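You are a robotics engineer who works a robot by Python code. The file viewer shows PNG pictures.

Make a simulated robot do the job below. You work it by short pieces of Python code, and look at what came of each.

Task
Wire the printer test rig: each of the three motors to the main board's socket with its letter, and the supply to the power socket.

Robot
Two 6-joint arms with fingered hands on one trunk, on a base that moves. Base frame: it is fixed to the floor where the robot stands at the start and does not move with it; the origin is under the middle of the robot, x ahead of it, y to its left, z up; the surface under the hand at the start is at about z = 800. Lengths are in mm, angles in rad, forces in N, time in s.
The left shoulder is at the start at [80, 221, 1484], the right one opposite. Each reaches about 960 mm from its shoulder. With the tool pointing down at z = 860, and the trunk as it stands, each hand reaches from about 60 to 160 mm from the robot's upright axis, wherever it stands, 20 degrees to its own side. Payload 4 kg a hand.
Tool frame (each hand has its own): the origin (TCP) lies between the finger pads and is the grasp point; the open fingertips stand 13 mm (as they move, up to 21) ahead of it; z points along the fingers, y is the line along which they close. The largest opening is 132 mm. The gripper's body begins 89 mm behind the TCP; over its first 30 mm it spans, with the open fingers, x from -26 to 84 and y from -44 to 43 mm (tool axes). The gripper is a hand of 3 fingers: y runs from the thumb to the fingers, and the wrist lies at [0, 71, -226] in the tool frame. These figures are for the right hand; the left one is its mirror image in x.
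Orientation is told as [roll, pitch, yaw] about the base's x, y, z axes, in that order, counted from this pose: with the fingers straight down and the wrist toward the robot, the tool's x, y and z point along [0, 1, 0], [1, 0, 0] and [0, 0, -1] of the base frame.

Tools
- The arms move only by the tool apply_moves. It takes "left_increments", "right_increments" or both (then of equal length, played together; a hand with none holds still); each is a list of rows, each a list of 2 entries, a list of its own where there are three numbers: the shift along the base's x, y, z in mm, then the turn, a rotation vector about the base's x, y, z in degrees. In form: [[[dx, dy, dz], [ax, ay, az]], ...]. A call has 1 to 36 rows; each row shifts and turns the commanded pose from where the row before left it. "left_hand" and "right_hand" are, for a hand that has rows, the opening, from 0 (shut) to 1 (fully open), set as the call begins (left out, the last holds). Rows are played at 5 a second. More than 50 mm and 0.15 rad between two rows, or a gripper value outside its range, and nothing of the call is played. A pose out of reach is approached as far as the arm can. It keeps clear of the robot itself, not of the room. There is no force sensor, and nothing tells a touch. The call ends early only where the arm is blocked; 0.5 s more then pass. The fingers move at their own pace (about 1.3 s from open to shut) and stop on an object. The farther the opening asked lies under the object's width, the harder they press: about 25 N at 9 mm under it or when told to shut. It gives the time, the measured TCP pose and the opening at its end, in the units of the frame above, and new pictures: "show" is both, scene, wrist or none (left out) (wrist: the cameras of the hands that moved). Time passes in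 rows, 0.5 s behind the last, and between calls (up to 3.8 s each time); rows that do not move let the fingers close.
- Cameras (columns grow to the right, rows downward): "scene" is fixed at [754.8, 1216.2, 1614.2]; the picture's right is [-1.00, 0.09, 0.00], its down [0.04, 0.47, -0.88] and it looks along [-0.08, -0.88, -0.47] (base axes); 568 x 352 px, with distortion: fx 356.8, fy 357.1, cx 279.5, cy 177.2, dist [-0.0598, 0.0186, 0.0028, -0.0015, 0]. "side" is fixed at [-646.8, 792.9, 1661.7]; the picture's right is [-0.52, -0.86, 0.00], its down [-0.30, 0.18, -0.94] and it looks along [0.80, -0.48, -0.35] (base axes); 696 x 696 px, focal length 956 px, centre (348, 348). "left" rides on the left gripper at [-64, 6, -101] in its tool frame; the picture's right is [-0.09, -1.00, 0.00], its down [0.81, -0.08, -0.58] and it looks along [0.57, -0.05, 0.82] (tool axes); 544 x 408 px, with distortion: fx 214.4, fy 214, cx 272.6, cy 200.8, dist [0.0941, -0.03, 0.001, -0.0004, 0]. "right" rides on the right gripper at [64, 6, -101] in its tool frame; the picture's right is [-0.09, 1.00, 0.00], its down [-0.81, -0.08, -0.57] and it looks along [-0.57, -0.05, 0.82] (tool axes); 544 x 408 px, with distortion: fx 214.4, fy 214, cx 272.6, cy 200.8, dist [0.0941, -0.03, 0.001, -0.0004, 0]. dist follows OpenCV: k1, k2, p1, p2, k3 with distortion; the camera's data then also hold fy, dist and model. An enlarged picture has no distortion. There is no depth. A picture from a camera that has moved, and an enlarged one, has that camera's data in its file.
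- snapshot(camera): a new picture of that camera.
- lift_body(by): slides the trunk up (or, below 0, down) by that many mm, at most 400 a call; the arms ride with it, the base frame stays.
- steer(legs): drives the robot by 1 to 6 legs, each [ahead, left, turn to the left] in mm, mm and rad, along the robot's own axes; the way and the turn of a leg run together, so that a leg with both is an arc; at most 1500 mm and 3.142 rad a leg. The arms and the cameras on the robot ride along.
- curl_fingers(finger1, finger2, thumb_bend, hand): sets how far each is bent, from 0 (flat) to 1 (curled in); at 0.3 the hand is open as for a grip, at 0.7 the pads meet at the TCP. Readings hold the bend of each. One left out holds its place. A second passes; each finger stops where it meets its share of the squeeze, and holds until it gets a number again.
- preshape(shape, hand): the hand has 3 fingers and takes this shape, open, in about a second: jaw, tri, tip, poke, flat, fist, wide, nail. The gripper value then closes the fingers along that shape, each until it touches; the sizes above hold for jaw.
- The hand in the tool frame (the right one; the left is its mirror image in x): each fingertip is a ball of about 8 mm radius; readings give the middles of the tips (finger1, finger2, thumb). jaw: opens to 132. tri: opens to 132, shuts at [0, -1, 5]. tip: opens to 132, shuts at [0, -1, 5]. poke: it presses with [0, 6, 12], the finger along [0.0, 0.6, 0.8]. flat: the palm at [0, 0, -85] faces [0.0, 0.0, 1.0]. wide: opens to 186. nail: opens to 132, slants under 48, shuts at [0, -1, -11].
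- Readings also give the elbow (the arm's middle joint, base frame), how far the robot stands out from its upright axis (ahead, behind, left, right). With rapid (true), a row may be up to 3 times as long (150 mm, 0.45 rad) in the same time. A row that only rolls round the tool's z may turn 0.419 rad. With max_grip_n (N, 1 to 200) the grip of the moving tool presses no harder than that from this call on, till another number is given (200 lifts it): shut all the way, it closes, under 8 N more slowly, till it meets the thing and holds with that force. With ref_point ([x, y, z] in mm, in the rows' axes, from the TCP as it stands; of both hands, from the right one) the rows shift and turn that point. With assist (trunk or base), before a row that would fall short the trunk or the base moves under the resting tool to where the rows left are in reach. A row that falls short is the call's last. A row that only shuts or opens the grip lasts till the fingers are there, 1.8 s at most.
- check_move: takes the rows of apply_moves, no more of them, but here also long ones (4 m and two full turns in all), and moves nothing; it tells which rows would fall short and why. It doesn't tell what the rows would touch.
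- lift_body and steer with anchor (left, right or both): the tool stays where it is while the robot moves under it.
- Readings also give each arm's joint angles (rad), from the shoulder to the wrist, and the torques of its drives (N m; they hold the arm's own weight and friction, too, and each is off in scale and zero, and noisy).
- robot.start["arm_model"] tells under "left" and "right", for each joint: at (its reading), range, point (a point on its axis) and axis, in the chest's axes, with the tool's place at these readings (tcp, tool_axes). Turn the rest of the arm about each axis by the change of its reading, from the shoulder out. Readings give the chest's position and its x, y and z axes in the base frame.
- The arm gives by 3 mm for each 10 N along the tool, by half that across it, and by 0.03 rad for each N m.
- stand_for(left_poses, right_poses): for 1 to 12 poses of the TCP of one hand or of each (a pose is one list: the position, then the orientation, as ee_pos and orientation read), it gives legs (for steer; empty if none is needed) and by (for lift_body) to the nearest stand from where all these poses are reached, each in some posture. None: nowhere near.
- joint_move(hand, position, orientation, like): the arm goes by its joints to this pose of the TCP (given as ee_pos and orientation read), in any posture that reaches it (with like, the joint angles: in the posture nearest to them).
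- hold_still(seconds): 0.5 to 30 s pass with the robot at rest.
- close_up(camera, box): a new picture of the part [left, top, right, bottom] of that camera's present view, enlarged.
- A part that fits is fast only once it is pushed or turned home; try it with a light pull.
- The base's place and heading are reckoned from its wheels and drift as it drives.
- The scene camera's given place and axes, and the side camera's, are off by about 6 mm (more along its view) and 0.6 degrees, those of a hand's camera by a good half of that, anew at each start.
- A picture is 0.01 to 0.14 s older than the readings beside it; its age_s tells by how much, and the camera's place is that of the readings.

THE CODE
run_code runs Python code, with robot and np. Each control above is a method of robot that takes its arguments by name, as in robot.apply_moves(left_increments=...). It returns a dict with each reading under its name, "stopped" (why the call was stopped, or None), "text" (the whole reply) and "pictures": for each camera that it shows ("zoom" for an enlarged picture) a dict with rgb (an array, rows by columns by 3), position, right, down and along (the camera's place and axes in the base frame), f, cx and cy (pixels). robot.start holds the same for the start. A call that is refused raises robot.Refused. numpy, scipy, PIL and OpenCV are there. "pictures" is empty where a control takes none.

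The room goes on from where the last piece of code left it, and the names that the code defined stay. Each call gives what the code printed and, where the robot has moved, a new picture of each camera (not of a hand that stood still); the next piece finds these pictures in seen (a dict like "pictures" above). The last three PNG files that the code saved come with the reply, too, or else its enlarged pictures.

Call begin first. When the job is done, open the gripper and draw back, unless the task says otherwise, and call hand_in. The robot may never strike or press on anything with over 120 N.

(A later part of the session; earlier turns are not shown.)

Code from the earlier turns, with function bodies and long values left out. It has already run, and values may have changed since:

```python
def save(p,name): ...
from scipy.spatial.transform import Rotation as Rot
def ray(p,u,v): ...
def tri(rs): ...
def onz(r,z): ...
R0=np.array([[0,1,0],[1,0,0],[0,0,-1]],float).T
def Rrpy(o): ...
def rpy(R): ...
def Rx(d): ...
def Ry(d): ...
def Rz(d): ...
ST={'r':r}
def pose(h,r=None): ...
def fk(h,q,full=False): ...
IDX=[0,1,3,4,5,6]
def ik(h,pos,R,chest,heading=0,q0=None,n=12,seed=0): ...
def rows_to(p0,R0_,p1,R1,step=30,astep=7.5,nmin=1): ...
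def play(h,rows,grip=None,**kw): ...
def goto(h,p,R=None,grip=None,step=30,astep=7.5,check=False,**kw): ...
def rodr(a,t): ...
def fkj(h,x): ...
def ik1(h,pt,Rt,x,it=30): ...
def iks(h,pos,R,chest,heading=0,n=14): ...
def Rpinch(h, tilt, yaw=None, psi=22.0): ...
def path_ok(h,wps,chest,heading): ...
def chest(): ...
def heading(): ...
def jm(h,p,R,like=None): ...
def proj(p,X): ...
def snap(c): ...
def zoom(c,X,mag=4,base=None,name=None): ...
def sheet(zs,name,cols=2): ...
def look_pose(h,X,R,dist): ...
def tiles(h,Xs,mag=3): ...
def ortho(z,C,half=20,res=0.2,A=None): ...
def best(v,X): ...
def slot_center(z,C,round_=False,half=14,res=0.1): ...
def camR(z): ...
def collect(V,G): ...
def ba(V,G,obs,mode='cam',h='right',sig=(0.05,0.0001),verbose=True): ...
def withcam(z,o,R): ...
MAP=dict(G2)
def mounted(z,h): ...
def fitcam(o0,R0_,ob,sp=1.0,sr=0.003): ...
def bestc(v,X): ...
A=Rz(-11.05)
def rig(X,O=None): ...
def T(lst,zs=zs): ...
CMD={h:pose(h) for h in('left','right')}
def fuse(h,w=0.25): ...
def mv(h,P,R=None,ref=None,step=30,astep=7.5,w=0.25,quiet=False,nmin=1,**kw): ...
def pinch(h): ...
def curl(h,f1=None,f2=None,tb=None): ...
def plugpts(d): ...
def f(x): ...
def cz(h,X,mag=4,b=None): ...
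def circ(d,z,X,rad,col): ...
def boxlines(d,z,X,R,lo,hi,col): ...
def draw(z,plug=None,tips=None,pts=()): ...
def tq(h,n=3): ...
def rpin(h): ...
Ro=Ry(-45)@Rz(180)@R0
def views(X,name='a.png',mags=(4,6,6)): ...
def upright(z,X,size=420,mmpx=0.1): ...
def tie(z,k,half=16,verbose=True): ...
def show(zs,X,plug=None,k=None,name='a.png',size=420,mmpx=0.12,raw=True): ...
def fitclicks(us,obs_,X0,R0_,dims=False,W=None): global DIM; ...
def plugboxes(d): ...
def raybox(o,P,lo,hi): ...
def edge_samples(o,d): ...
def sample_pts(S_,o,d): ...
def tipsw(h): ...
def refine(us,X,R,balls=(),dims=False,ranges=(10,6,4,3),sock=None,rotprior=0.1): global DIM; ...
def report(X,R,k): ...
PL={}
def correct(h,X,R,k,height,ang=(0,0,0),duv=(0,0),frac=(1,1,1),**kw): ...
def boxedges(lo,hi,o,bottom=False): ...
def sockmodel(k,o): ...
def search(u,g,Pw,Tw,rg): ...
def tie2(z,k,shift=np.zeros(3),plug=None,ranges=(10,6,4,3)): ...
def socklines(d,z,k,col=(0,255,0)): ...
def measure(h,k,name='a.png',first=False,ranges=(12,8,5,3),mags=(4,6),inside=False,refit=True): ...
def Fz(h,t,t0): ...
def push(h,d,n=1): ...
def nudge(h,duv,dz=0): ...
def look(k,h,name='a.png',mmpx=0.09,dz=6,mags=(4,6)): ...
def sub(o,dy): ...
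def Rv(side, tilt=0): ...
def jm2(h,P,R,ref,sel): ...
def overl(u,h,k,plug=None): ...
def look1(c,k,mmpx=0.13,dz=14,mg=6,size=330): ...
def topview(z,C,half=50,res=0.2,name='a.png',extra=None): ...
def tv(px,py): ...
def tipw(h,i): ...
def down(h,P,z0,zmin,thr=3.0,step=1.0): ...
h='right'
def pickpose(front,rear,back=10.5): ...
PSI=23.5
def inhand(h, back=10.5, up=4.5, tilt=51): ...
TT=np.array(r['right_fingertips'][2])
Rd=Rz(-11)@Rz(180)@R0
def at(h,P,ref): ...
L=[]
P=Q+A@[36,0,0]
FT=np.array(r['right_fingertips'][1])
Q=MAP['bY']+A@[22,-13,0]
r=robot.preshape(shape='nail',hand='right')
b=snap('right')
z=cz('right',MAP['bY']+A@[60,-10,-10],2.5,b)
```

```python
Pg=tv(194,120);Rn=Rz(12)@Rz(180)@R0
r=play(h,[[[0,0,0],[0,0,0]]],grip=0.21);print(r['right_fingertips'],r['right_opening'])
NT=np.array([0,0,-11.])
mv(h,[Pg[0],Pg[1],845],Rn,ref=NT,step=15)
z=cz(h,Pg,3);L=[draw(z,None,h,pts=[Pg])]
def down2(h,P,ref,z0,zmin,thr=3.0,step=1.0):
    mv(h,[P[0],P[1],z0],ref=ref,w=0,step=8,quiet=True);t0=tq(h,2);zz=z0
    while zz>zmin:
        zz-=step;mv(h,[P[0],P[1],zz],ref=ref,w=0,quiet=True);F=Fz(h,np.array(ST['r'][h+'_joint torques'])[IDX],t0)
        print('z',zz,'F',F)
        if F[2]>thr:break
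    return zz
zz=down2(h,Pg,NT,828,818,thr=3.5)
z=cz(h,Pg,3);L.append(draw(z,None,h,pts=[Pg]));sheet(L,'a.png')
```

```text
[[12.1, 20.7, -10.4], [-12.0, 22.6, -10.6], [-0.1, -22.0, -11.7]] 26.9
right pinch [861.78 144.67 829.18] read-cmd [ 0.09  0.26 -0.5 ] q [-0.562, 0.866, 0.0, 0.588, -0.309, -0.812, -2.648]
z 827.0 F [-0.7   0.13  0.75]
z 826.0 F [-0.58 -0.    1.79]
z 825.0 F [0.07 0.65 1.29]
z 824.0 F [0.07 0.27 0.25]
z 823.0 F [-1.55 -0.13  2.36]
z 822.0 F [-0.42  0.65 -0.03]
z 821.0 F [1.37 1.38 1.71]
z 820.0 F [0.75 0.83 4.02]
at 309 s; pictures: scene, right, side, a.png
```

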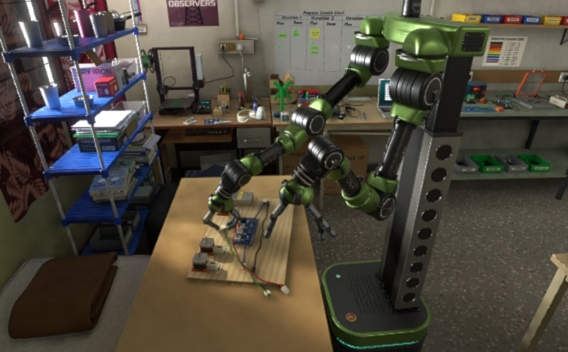

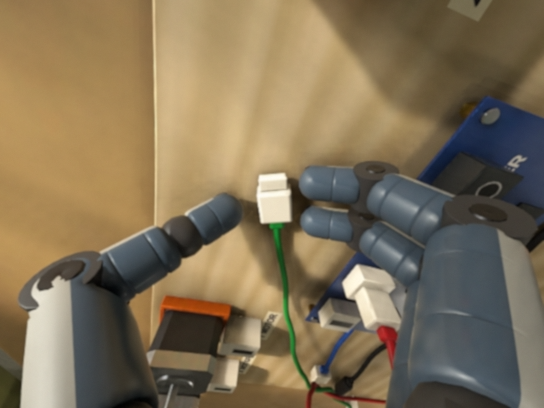

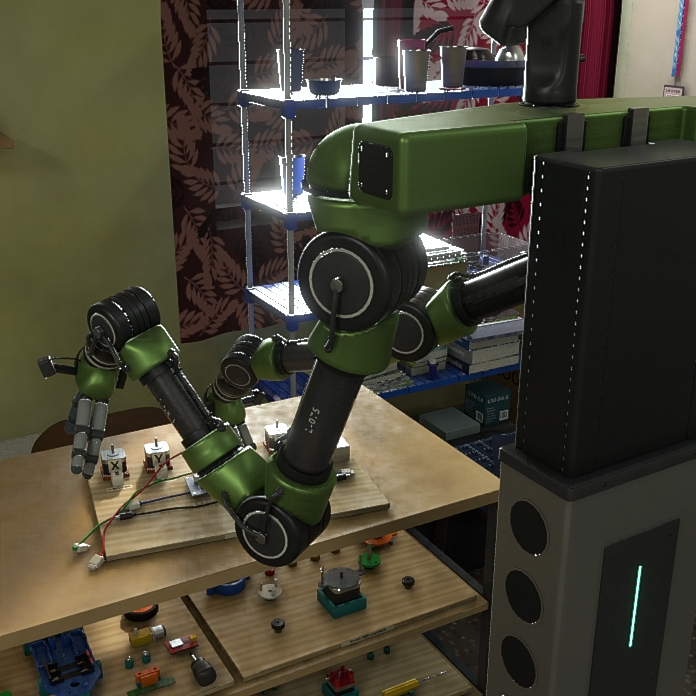

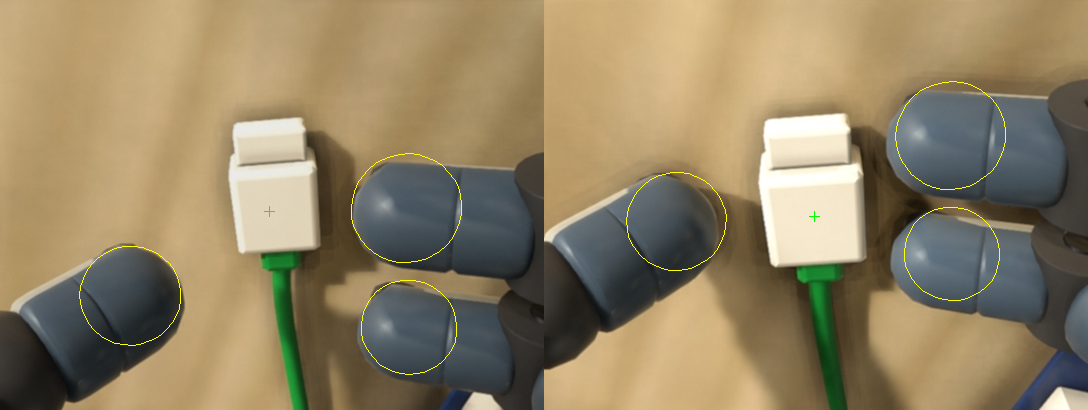

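```python
r=play(h,[[[0,0,0],[0,0,0]]],grip=0.0,max_grip_n=7);print(r['right_fingertips'],r['right_opening'])
L=[cz(h,Pg,3)['rgb']]
mv(h,[Pg[0],Pg[1],850],ref=NT,step=8,w=0)
print(ST['r']['right_fingertips'],ST['r']['right_opening'])
L.append(cz(h,Pg+[0,0,30],3)['rgb']);sheet(L,'a.png')
```

```text
[[11.6, 12.0, -11.4], [-11.9, 13.1, -10.8], [0.2, -16.3, -12.9]] 13.3
right pinch [861.73 144.61 834.3 ] read-cmd [-0.59 -0.64 -0.2 ] q [-0.56, 0.857, 0.0, 0.62, -0.3, -0.833, -2.658]
[[11.9, 13.0, -12.1], [-11.9, 13.1, -10.8], [-0.3, -14.8, -12.6]] 12.4
at 313 s; pictures: scene, right, side, a.png
```

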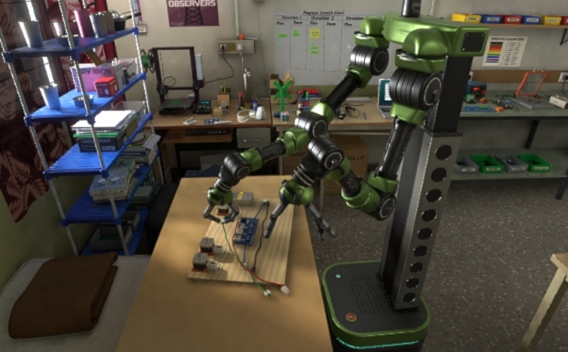

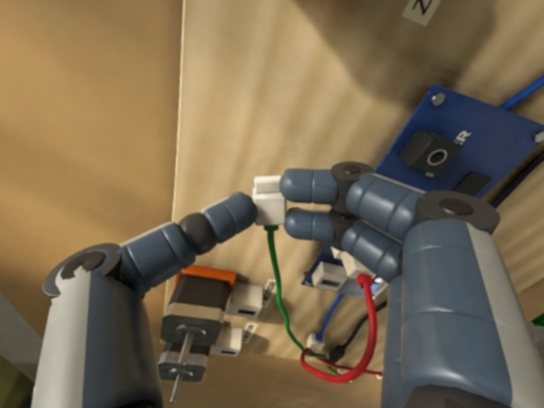

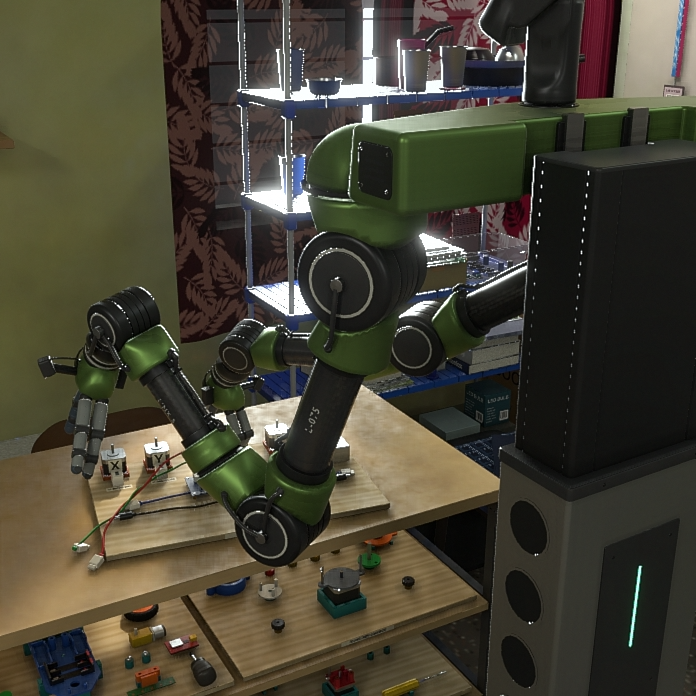

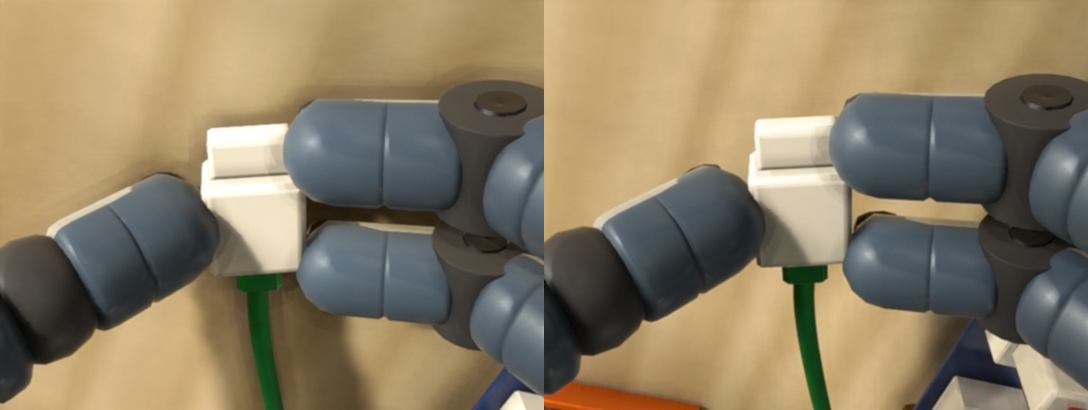

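```python
mv(h,[850,165,920],ref=NT,step=12)
mv(h,[815,170,985],Rz(0)@Rz(180)@R0,ref=NT,step=12,astep=4)
print(ST['r']['right_opening'])
mv(h,[740,170,985],Rz(-15)@Rz(180)@R0,ref=NT,step=12,astep=4)
print(ST['r']['right_opening'])
mv(h,[660,110,900],Rz(-20)@Rz(180)@R0,ref=NT,step=12)
print(ST['r']['right_opening'])
mv(h,[620,65,845],Rz(-15)@Rz(180)@R0,ref=NT,step=12)
print(ST['r']['right_opening'])
z=cz(h,[610,65,813],2)
sheet([z,topview(z,[610,65,813.3],45,0.22,None)],'a.png')
```

```text
right pinch [849.04 170.42 904.28] read-cmd [ 1.22 -1.8  -0.1 ] q [-0.606, 0.84, 0.0, 0.857, -0.286, -1.056, -2.683]
right pinch [815.05 176.32 969.27] read-cmd [ 0.2  1.3 -0.1] q [-0.668, 0.801, 0.0, 1.119, -0.422, -1.353, -2.503]
12.3
right pinch [741.78 176.22 969.03] read-cmd [ 0.9  1.7 -1.1] q [-0.766, 0.677, 0.0, 1.346, -0.583, -1.607, -2.258]
12.3
right pinch [661.7  115.61 884.49] read-cmd [-1.4 -0.1  0.8] q [-0.798, 0.354, 0.0, 1.625, -0.628, -1.632, -2.149]
12.0
right pinch [621.61  70.64 829.37] read-cmd [ 0.2 -0.6  0.3] q [-0.787, 0.15, 0.0, 1.742, -0.597, -1.508, -2.173]
12.3
at 324 s; pictures: scene, right, side, a.png
```

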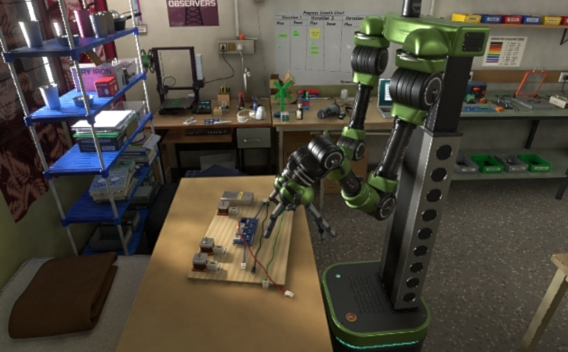

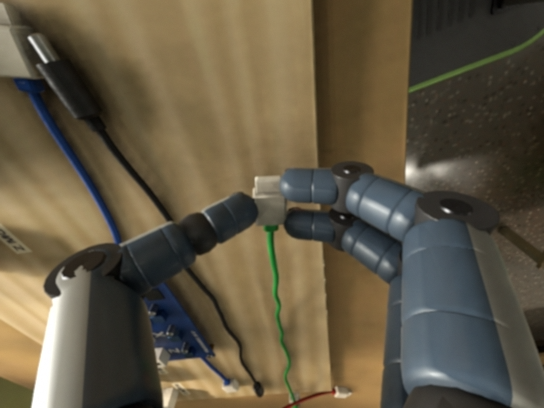

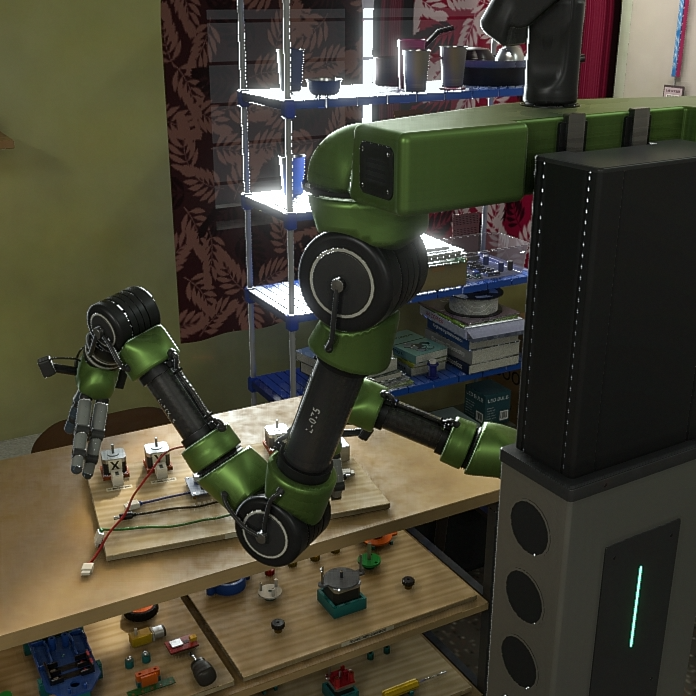

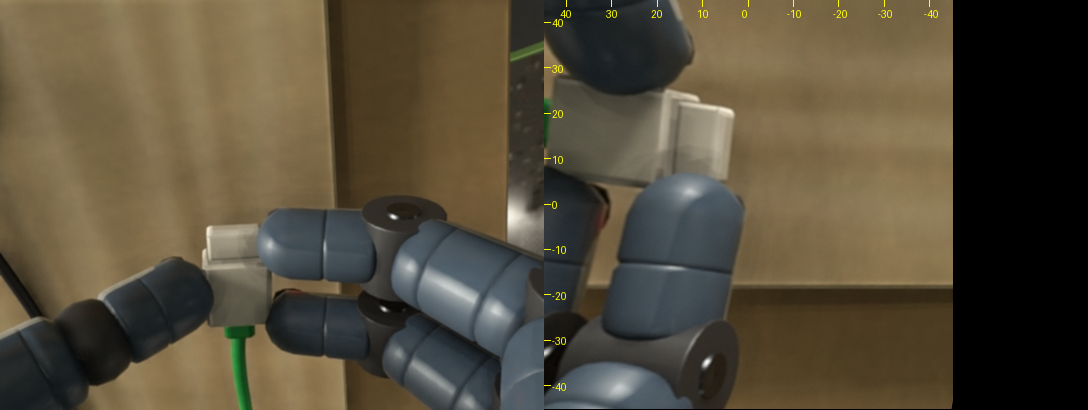

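```python
P=np.array([610,65,0])+A@[-10.1,0,0]
mv(h,[P[0],P[1],830],Rd,ref=NT,step=8)
mv(h,[P[0],P[1],821.5],ref=NT,step=3,w=0)
r=play(h,[[[0,0,0],[0,0,0]]],grip=0.25,max_grip_n=200)
mv(h,[P[0],P[1],880],ref=NT,step=10)
r=robot.preshape(shape='jaw',hand=h);ST['r']=r
curl(h,0,0.615,0.645)
mv(h,[P[0],P[1],870],Rpinch(h,51,psi=PSI))
mv(h,[P[0],P[1],845],step=10)
z=cz(h,[P[0],P[1],820],3)
sheet([z,topview(z,[P[0],P[1],822.3],30,0.146,None)],'a.png');print(ST['r']['right_fingertips'])
```

```text
right pinch [601.12  72.76 814.37] read-cmd [-0.49 -0.24  0.3 ] q [-0.815, 0.098, 0.0, 1.763, -0.579, -1.459, -2.185]
right pinch [601.24  72.82 805.8 ] read-cmd [-1.09  0.16  0.8 ] q [-0.815, 0.093, 0.0, 1.744, -0.581, -1.442, -2.173]
right pinch [601.24  72.77 864.23] read-cmd [ 0.01 -0.24 -0.3 ] q [-0.813, 0.129, 0.0, 1.873, -0.572, -1.574, -2.271]
right tips [[11.8, 103.4, -13.5], [-12.5, 26.4, 7.9], [0.1, -19.5, 3.5]] [0.0, 0.57, 0.64]
right pinch [600.12  66.76 869.99] read-cmd [ 0.13 -0.67 -0.03] q [-0.956, 0.492, 0.0, 1.192, -0.826, -1.798, -2.852]
right pinch [599.44  67.04 844.97] read-cmd [-2.57  0.43 -0.13] q [-0.956, 0.496, 0.0, 1.115, -0.815, -1.747, -2.794]
[[11.9, 104.5, -12.9], [-12.5, 23.3, 6.2], [0.0, -18.6, 3.8]]
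at 335 s; pictures: scene, right, side, a.png
```

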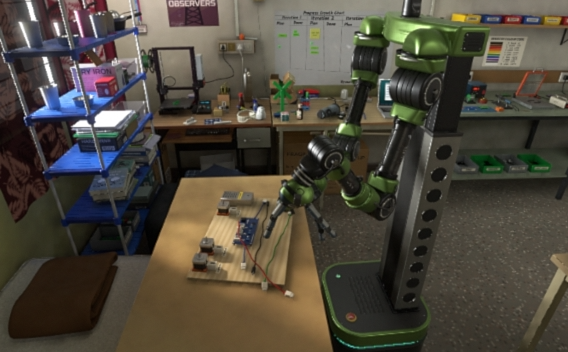

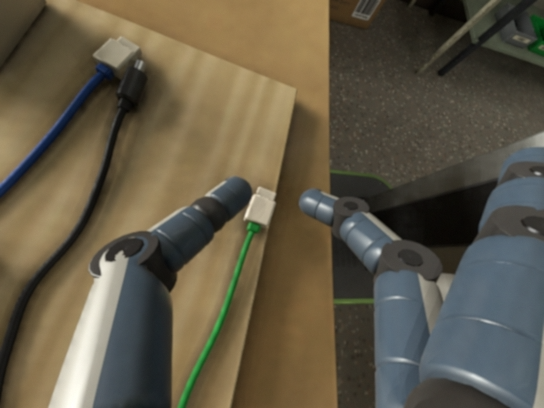

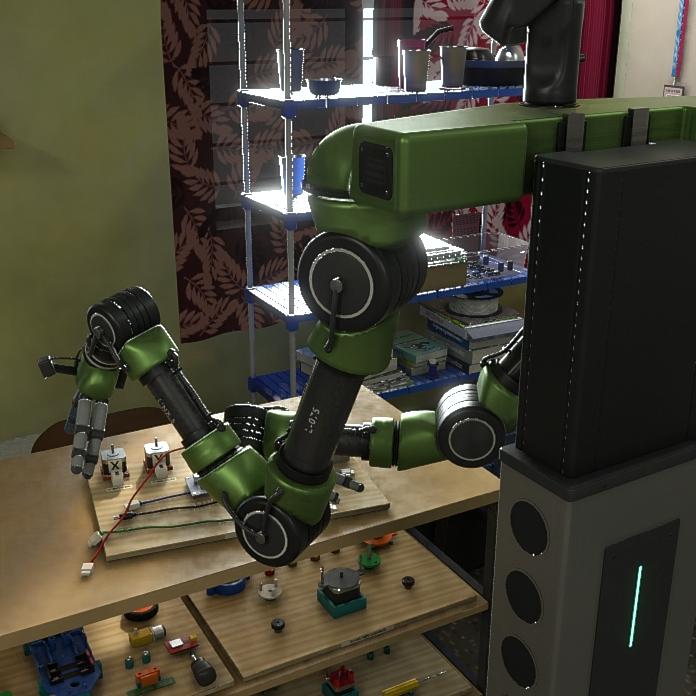

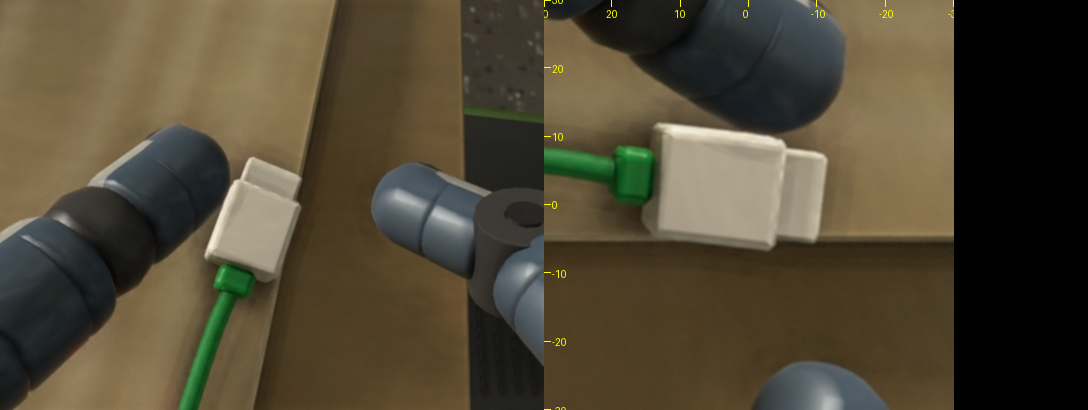

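```python
Pg,d=pickpose((235,193),(117,182),back=11);yaw=np.degrees(np.arctan2(d[1],d[0]))-90;print(Pg,yaw)
Rk=Rot.from_rotvec(-11*d,degrees=True).as_matrix()@Rpinch(h,51,yaw=yaw,psi=PSI)
mv(h,[Pg[0],Pg[1],832],Rk,step=8)
mv(h,[Pg[0],Pg[1],824],step=4,w=0)
curl(h,None,0.645,0.657)
zz=down(h,Pg,823,816,thr=3.0)
z=cz(h,Pg,4);L=[draw(z,None,h)]
sheet(L,'a.png',1)
```

```text
[603.98  72.8  822.3 ] -16.375740624768113
right pinch [603.94  73.1  832.01] read-cmd [-0.17  1.19  0.04] q [-0.986, 0.539, 0.0, 0.962, -0.955, -1.737, -2.573]
right pinch [603.98  72.8  824.  ] read-cmd [0.63 0.5  0.54] q [-0.986, 0.545, 0.0, 0.927, -0.951, -1.717, -2.548]
right tips [[11.9, 104.5, -12.9], [-11.3, 17.8, 6.2], [-1.2, -18.3, 4.1]] [0.0, 0.64, 0.65]
z 822.0 read 822.8 F [-0.73  0.2  -0.13]
z 821.0 read 820.8 F [-0.5   0.91  0.46]
z 820.0 read 819.3 F [-1.16  0.45  1.09]
z 819.0 read 819.2 F [-0.47  0.26  1.81]
z 818.0 read 818.9 F [ 0.2  -1.51  4.95]
at 341 s; pictures: scene, right, side, a.png
```

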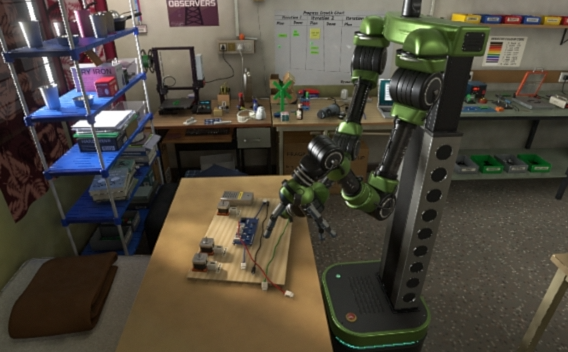

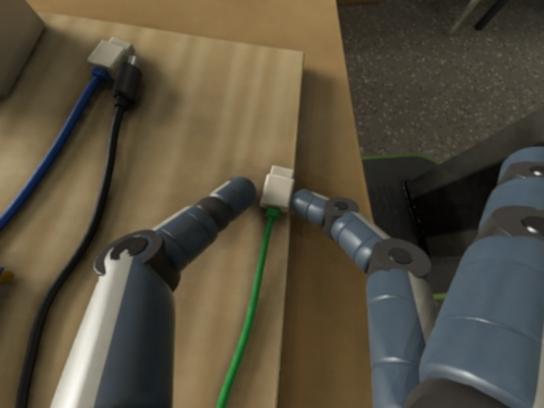

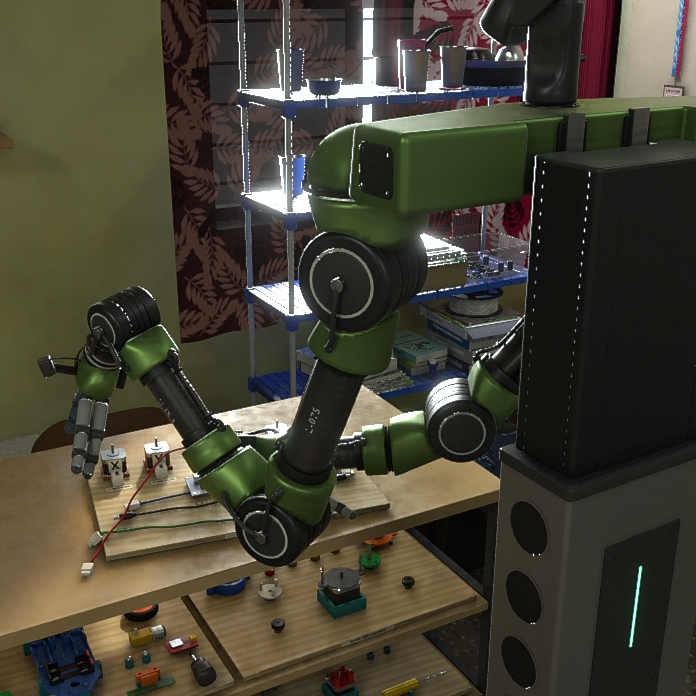

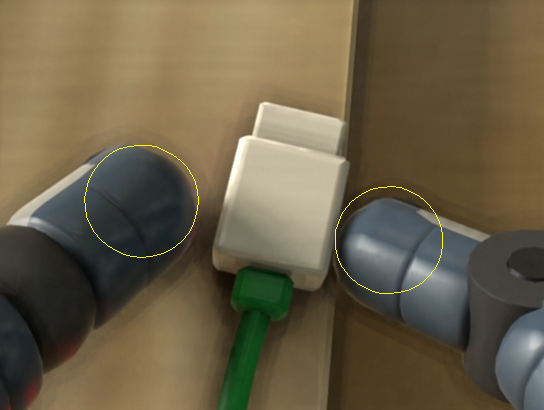

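```python
P=np.array([Pg[0],Pg[1],818.5])+A@[-1.2,0,0]
mv(h,P,w=0,quiet=True)
curl(h,None,0.715,0.715)
z=cz(h,Pg,4);L=[z['rgb']]
mv(h,P+[0,0,18],w=0,step=4)
r=robot.hold_still(seconds=1);ST['r']=r
z=cz(h,Pg+[0,0,12],4);L.append(z['rgb']);print(ST['r']['right_fingertips'])
sheet(L,'a.png')
```

```text
right tips [[11.9, 104.5, -12.9], [-12.8, 13.8, 7.1], [0.4, -11.6, 6.7]] [0.0, 0.66, 0.7]
right pinch [602.81  73.03 836.5 ] read-cmd [ 0.01  0.47 -0.36] q [-0.988, 0.531, 0.0, 0.988, -0.956, -1.745, -2.587]
[[11.9, 104.5, -12.9], [-11.7, 13.1, 6.8], [0.4, -11.6, 6.7]]
at 345 s; pictures: scene, right, side, a.png
```

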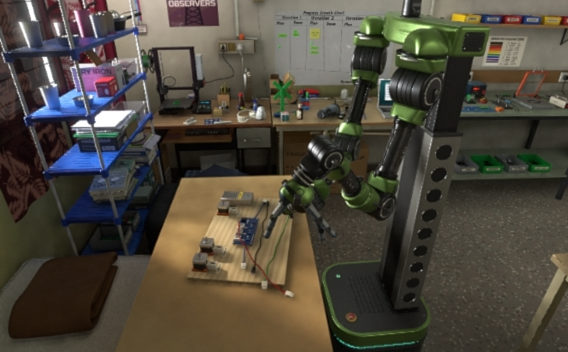

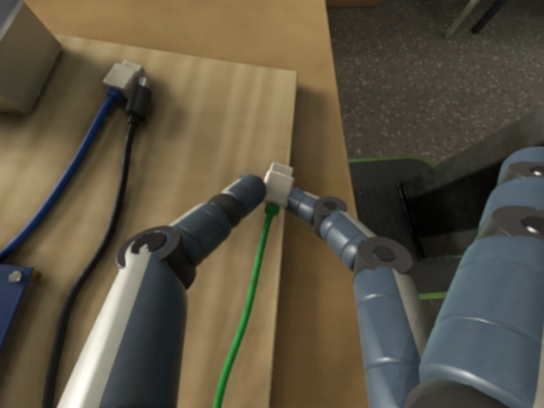

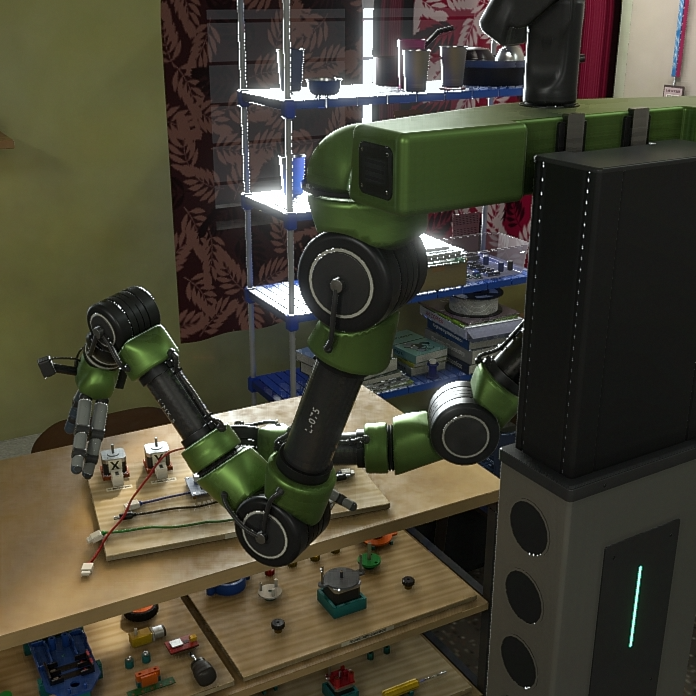

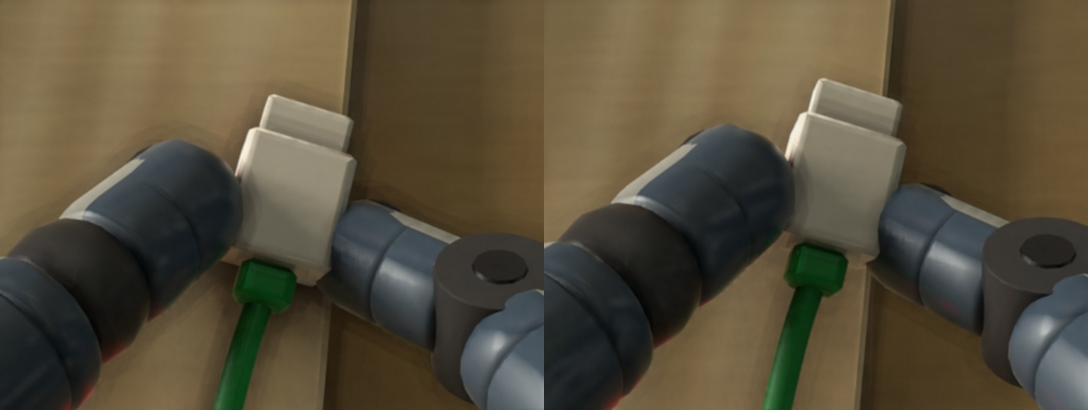

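```python
mv(h,[630,70,885],Rpinch(h,25,yaw=-15,psi=PSI),step=15,astep=4)
mv(h,[700,80,905],Rpinch(h,-39,psi=PSI),step=15,astep=5)
print(ST['r']['right_fingertips'])
mv(h,MAP['bY']+A@[-10,-20,60],step=15)
print(ST['r']['right_fingertips'])
curl('left',0.42,0.42,0.35)
po=look_pose('left',MAP['bY'],Ro,330)
mv('left',po+[-20,30,50],Ro,ref=[0,0,0]);mv('left',po,ref=[0,0,0])
mv(h,MAP['bY']+A@[0,-3,31],step=10)
print(ST['r']['right_fingertips'])
PL['X'],PL['R']=inhand(h,back=12,up=2);PL['k']='bY'
X,R=measure(h,'bY',first=True,ranges=(25,18,12,8,5,3))
```

```text
right pinch [629.79  70.13 885.  ] read-cmd [-0.83  0.52  0.01] q [-0.831, 0.368, 0.0, 1.581, -0.606, -1.689, -2.759]
right pinch [700.19  80.12 905.08] read-cmd [0.73 0.46 0.31] q [-0.38, 0.04, 0.0, 1.885, 0.342, -0.846, -2.803]
[[11.9, 104.5, -12.9], [-11.7, 13.1, 6.8], [0.4, -11.6, 6.7]]
right pinch [781.98 131.96 892.77] read-cmd [ 1.01 -0.13  0.6 ] q [-0.419, 0.283, 0.0, 1.538, 0.333, -0.735, -2.805]
[[11.9, 104.5, -12.9], [-11.7, 13.1, 6.8], [0.4, -11.6, 6.7]]
left tips [[-11.9, 54.2, 5.4], [12.3, 54.2, 5.7], [-0.7, -67.4, 4.3]] [0.42, 0.42, 0.35]
  resync left [-0.6   5.73  2.03] [ 0.71  1.62 -0.1 ]
left pinch [650.02 302.64 992.31] read-cmd [-0.6   5.73  2.03] q [0.415, -0.403, 0.0, 2.435, 0.665, -0.702, 2.538]
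  resync left [-20.5   33.33  45.83] [-0. -0. -0.]
left pinch [650.12 300.24 986.11] read-cmd [-20.5   33.33  45.83] q [0.4, -0.41, 0.0, 2.421, 0.66, -0.677, 2.538]
right pinch [794.64 146.81 863.32] read-cmd [-0.66  0.2  -1.2 ] q [-0.436, 0.325, 0.0, 1.388, 0.354, -0.628, -2.834]
[[11.9, 104.5, -12.9], [-11.7, 13.1, 6.8], [0.4, -11.6, 6.7]]
tie bY 0.98 [-0.58  0.37  0.64]
 tie2 bY shift [-0.61  0.41  0.71] n 171 med 0.53
tie bY 0.98 [ 0.11  0.53 -0.4 ]
 tie2 bY shift [ 0.16  0.49 -0.32] n 172 med 0.51
edges [74, 56] median res px 0.35 
tip rel slot (u,v,z) [-0.19  2.28 13.47] angles about u,v,z [4.97 0.39 1.24]
at 359 s; pictures: scene, right, left, side, a.png
```

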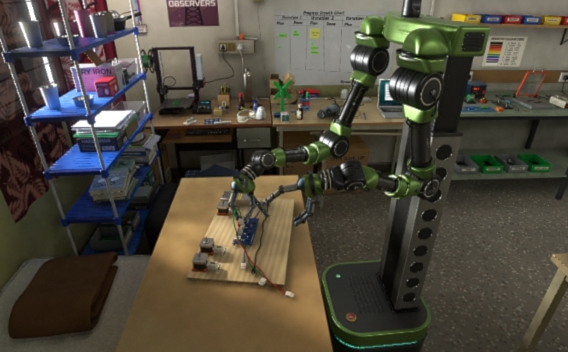

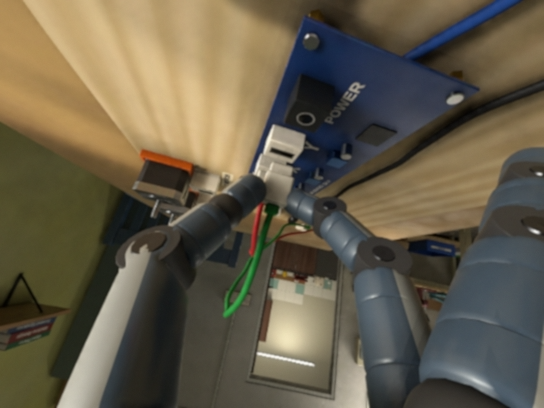

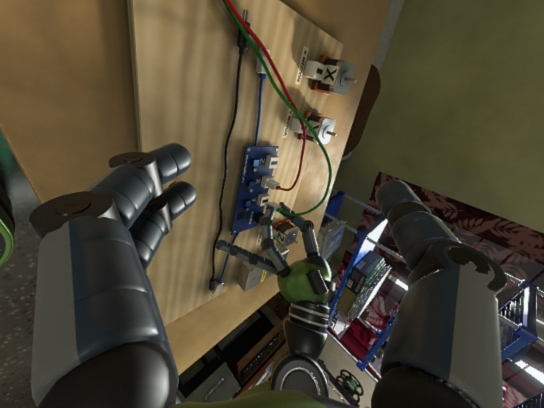

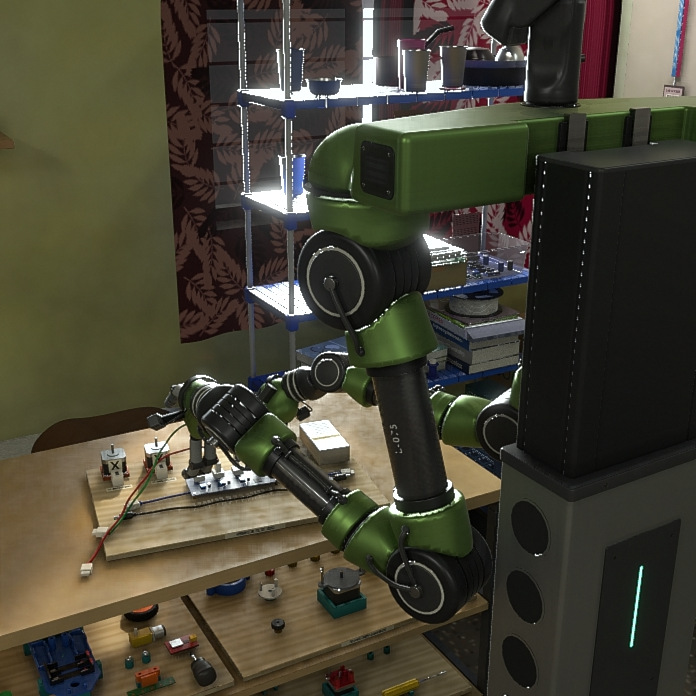

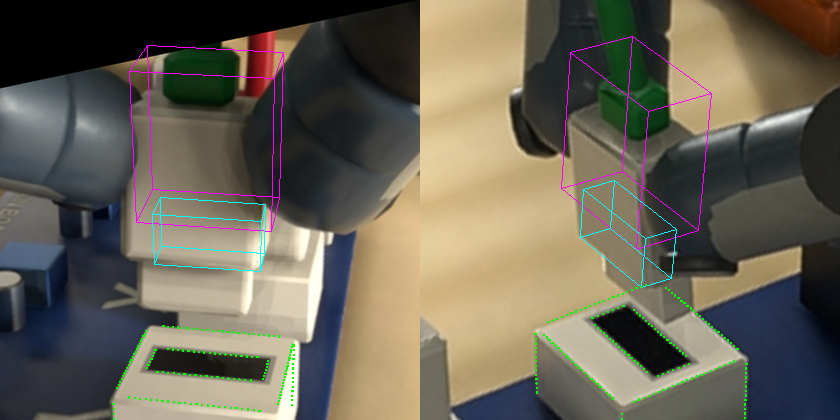

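```python
X,R=fitclicks(PL['us'],[{'Frt':(121,252),'Flt':(255,261),'Rrt':(131,108),'Trt':(140,305),'Tlt':(245,313)},{'Rlb':(567,112),'Rrb':(638,170),'Flb':(580,233),'Frb':(648,291),'Tlb':(604,276),'Trb':(662,325),'Trt':(694,313)}],PL['X'],PL['R'])
PL['X'],PL['R']=X,R;report(X,R,'bY')
X,R=measure(h,'bY',ranges=(8,5,3))
```

```text
clicks max res 8.6 []
tip rel slot (u,v,z) [-1.75  0.1   8.36] angles about u,v,z [-5.51  0.46  0.53]
 tie2 bY shift [-0.61  0.41  0.71] n 171 med 0.54
 tie2 bY shift [ 0.17  0.52 -0.34] n 149 med 0.51
edges [96, 108] median res px 0.45 
tip rel slot (u,v,z) [-1.46 -0.24  7.97] angles about u,v,z [-5.58  0.99  0.91]
at 359 s; pictures: a.png
```

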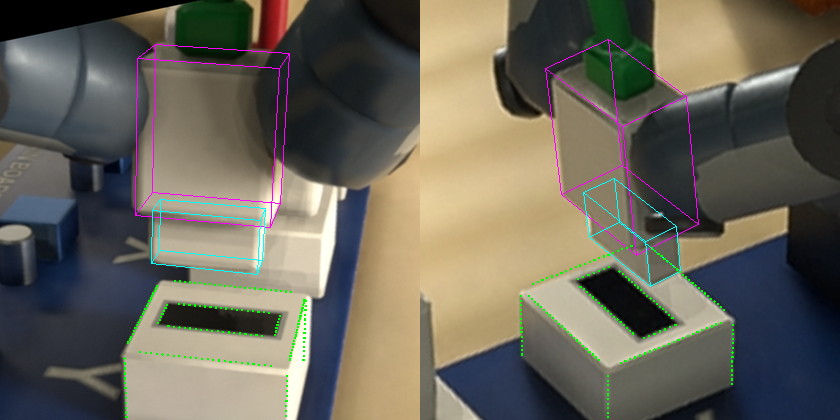

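```python
DIM=[16,18.0,9,13,6.8,4.5]
def relslot(k): return A.T@(PL['X']+PL['R']@[0,DIM[4],0]-MAP[k])
correct(h,X,R,'bY',3,ang=(-1,0,0));X,R=measure(h,'bY',name='c.png')
correct(h,X,R,'bY',1,ang=(-1,0,0),frac=(.5,.5,.5));X,R=measure(h,'bY',name='b.png');print(tipsw(h)[0])
if np.abs(relslot('bY')[:2]).max()<0.6:
    e=relslot('bY');PL['t0']=tq(h,2)
    nudge(h,(-e[0],-e[1]),-0.3);nudge(h,(0,0),-2);nudge(h,(0,0),-2);nudge(h,(0,0),-1.5)
    PL['X']=PL['X']+[0,0,2]
    X,R=measure(h,'bY',inside=True,ranges=(15,10,8,5,3))
```

```text
right pinch [795.3  144.97 858.13] read-cmd [-0.14 -0.51 -0.68] q [-0.419, 0.293, 0.0, 1.372, 0.473, -0.529, -2.911]
 tie2 bY shift [-0.33  0.51  0.96] n 124 med 0.02
 tie2 bY shift [ 0.13  0.48 -0.33] n 135 med 0.51
edges [101, 103] median res px 0.5 
tip rel slot (u,v,z) [ 0.08 -0.73  2.45] angles about u,v,z [-1.6  -0.15 -0.33]
right pinch [795.39 145.58 856.66] read-cmd [-0.55 -0.62 -1.27] q [-0.419, 0.297, 0.0, 1.363, 0.48, -0.524, -2.916]
 tie2 bY shift [-0.24  0.69  1.39] n 66 med 0.31
 tie2 bY shift [ 0.17  0.46 -0.28] n 104 med 0.53
edges [94, 109] median res px 0.57 
tip rel slot (u,v,z) [-0.41  0.22  1.42] angles about u,v,z [-2.36 -0.23 -1.34]
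[697.88 110.89 827.68]
nudge (np.float64(0.40690797741304535), np.float64(-0.21739694867589146)) -0.3 read-cmd [-0.57 -0.64 -1.  ] F [-1.81 -3.13  2.23]
nudge (0, 0) -2 read-cmd [-0.02 -1.45  0.62] F [-0.27 -0.35  2.09]
nudge (0, 0) -2 read-cmd [-1.64  0.06  0.92] F [-0.43 -1.33  4.79]
nudge (0, 0) -1.5 read-cmd [-0.29 -1.1   1.94] F [-0.82 -2.35  6.34]
 tie2 bY shift [-0.4   0.68  1.36] n 66 med 0.03
 tie2 bY shift [ 0.22  0.53 -0.3 ] n 102 med 0.5
edges [69, 82] median res px 0.46 
tip rel slot (u,v,z) [ 0.05  0.17 -0.97] angles about u,v,z [-1.22 -1.    0.2 ]
at 364 s; pictures: scene, right, side, c.png, b.png, a.png
```

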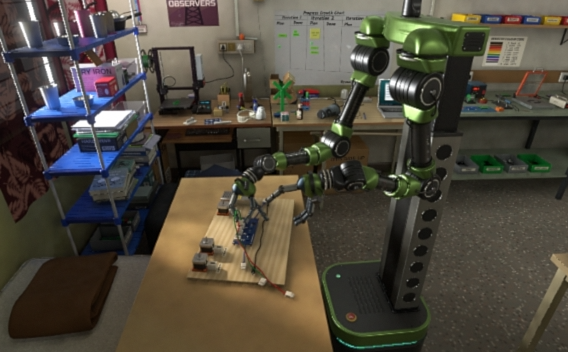

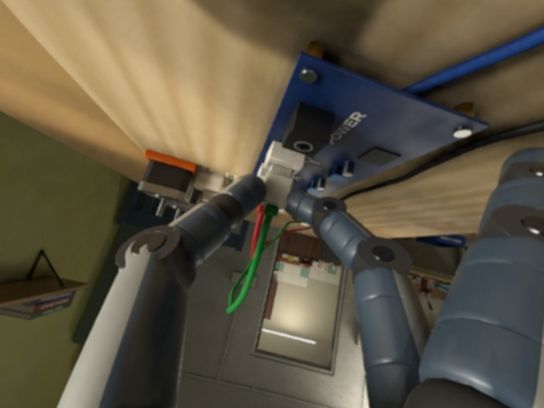

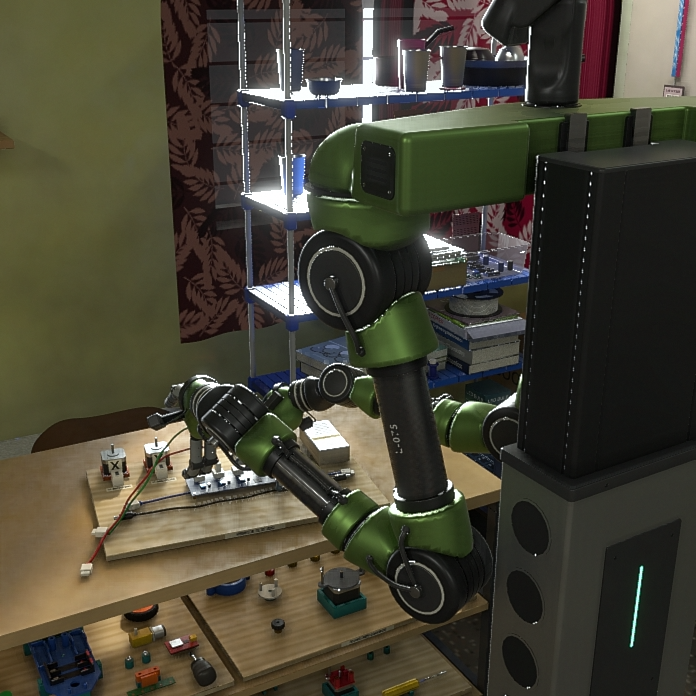

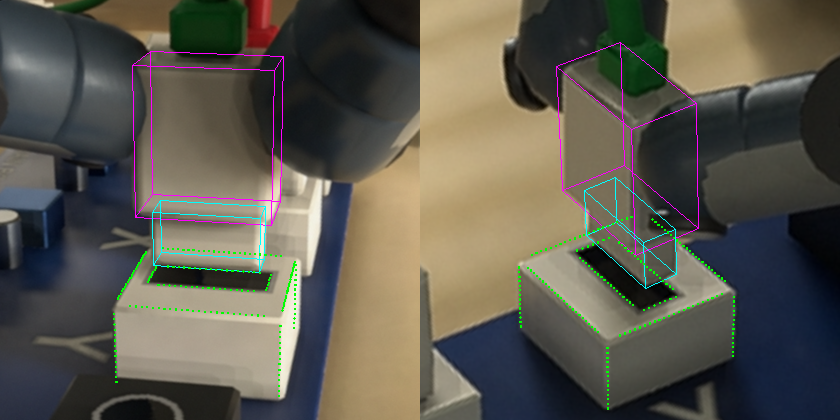

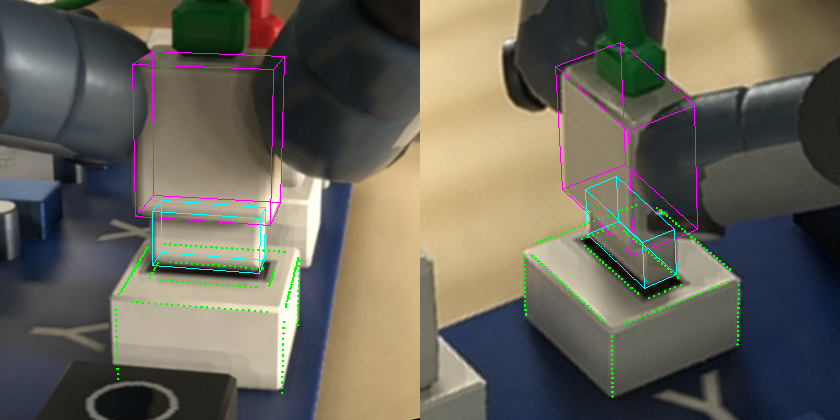

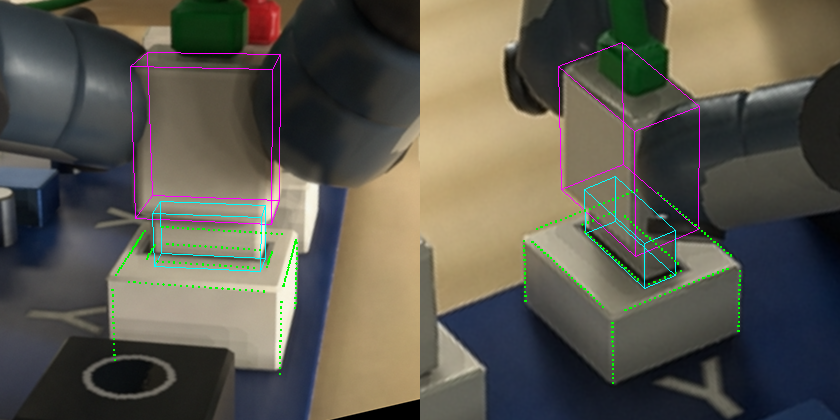

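```python
def rotabout(h,P,rv,**kw):
    p,Rc=CMD[h];dR=Rot.from_rotvec(A@np.array(rv,float),degrees=True).as_matrix()
    mv(h,P,dR@Rc,ref=Rc.T@(P-p),w=0,quiet=True,astep=1.5,**kw)
rotabout(h,pinch(h)+A@[0,3,-20],(0,3,0));print(tipsw(h)[0],ST['r']['right_joint angles'])
L=[]
for i in range(4):
    nudge(h,(0,0),-1.5);L.append(look1('left','bY',mmpx=0.13,dz=10,size=270))
L2=look('bY',h,None)
print(ST['r']['right_fingertips'])
sheet(L,'a.png',4);sheet(L2,'b.png')
```

```text
[697.9  110.67 826.56] [-0.407, 0.316, 0.0, 1.332, 0.508, -0.55, -2.909]
nudge (0, 0) -1.5 read-cmd [-0.8  -0.6   3.01] F [-1.03 -0.68  5.19]
nudge (0, 0) -1.5 read-cmd [0.49 0.67 4.02] F [-2.19 -2.24  8.12]
nudge (0, 0) -1.5 read-cmd [ 0.94 -0.67  5.13] F [-2.48 -1.57  9.47]
nudge (0, 0) -1.5 read-cmd [1.94 0.04 5.46] F [-2.81 -1.82 10.83]
[[11.9, 104.5, -12.9], [-11.7, 13.1, 6.8], [0.4, -11.6, 6.7]]
at 366 s; pictures: scene, side, a.png, b.png
```

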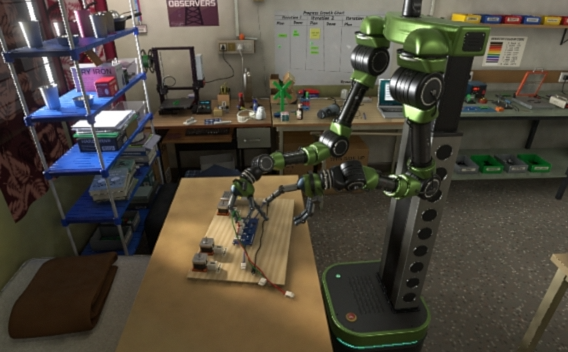

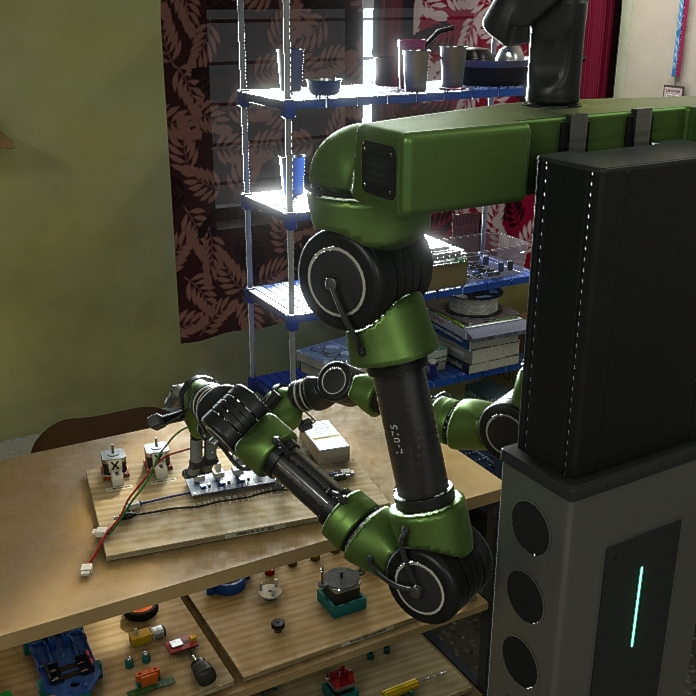

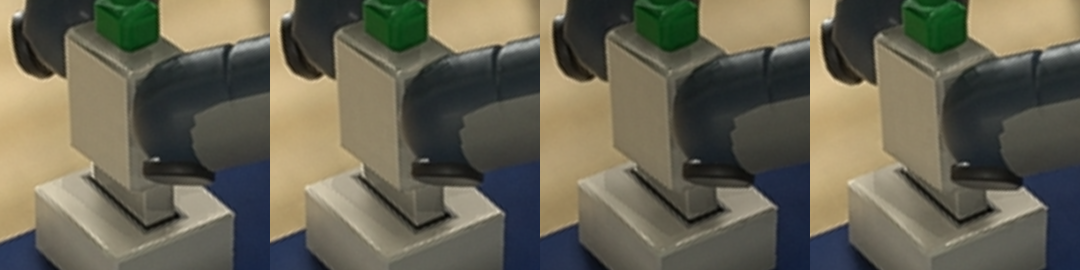

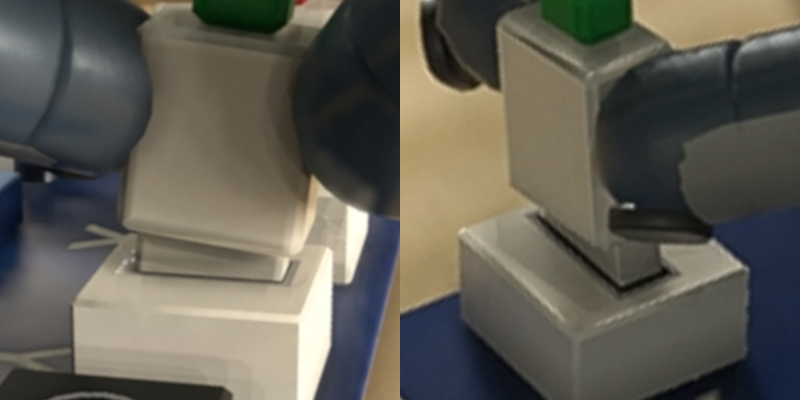

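```python
L=[]
for d_,dz in [((-1.2,0),0),((-1.0,0),-0.5),((0,0),-1.5)]:
    nudge(h,d_,dz);L+=look('bY',h,None,mmpx=0.13,dz=9)
print(ST['r']['right_fingertips'])
sheet([x['rgb'][50:350,50:350] for x in L[0::2]+L[1::2]],'a.png',3)
```

```text
nudge (-1.2, 0) 0 read-cmd [ 0.42 -1.31  3.55] F [-1.04 -2.64 11.3 ]
nudge (-1.0, 0) -0.5 read-cmd [ 1.24 -1.34  4.05] F [-0.33 -1.1  10.46]
nudge (0, 0) -1.5 read-cmd [ 1.03 -0.27  5.75] F [-0.01 -2.98 12.53]
[[11.9, 104.5, -12.9], [-11.5, 11.7, 6.8], [0.4, -11.6, 6.7]]
at 368 s; pictures: scene, side, a.png
```

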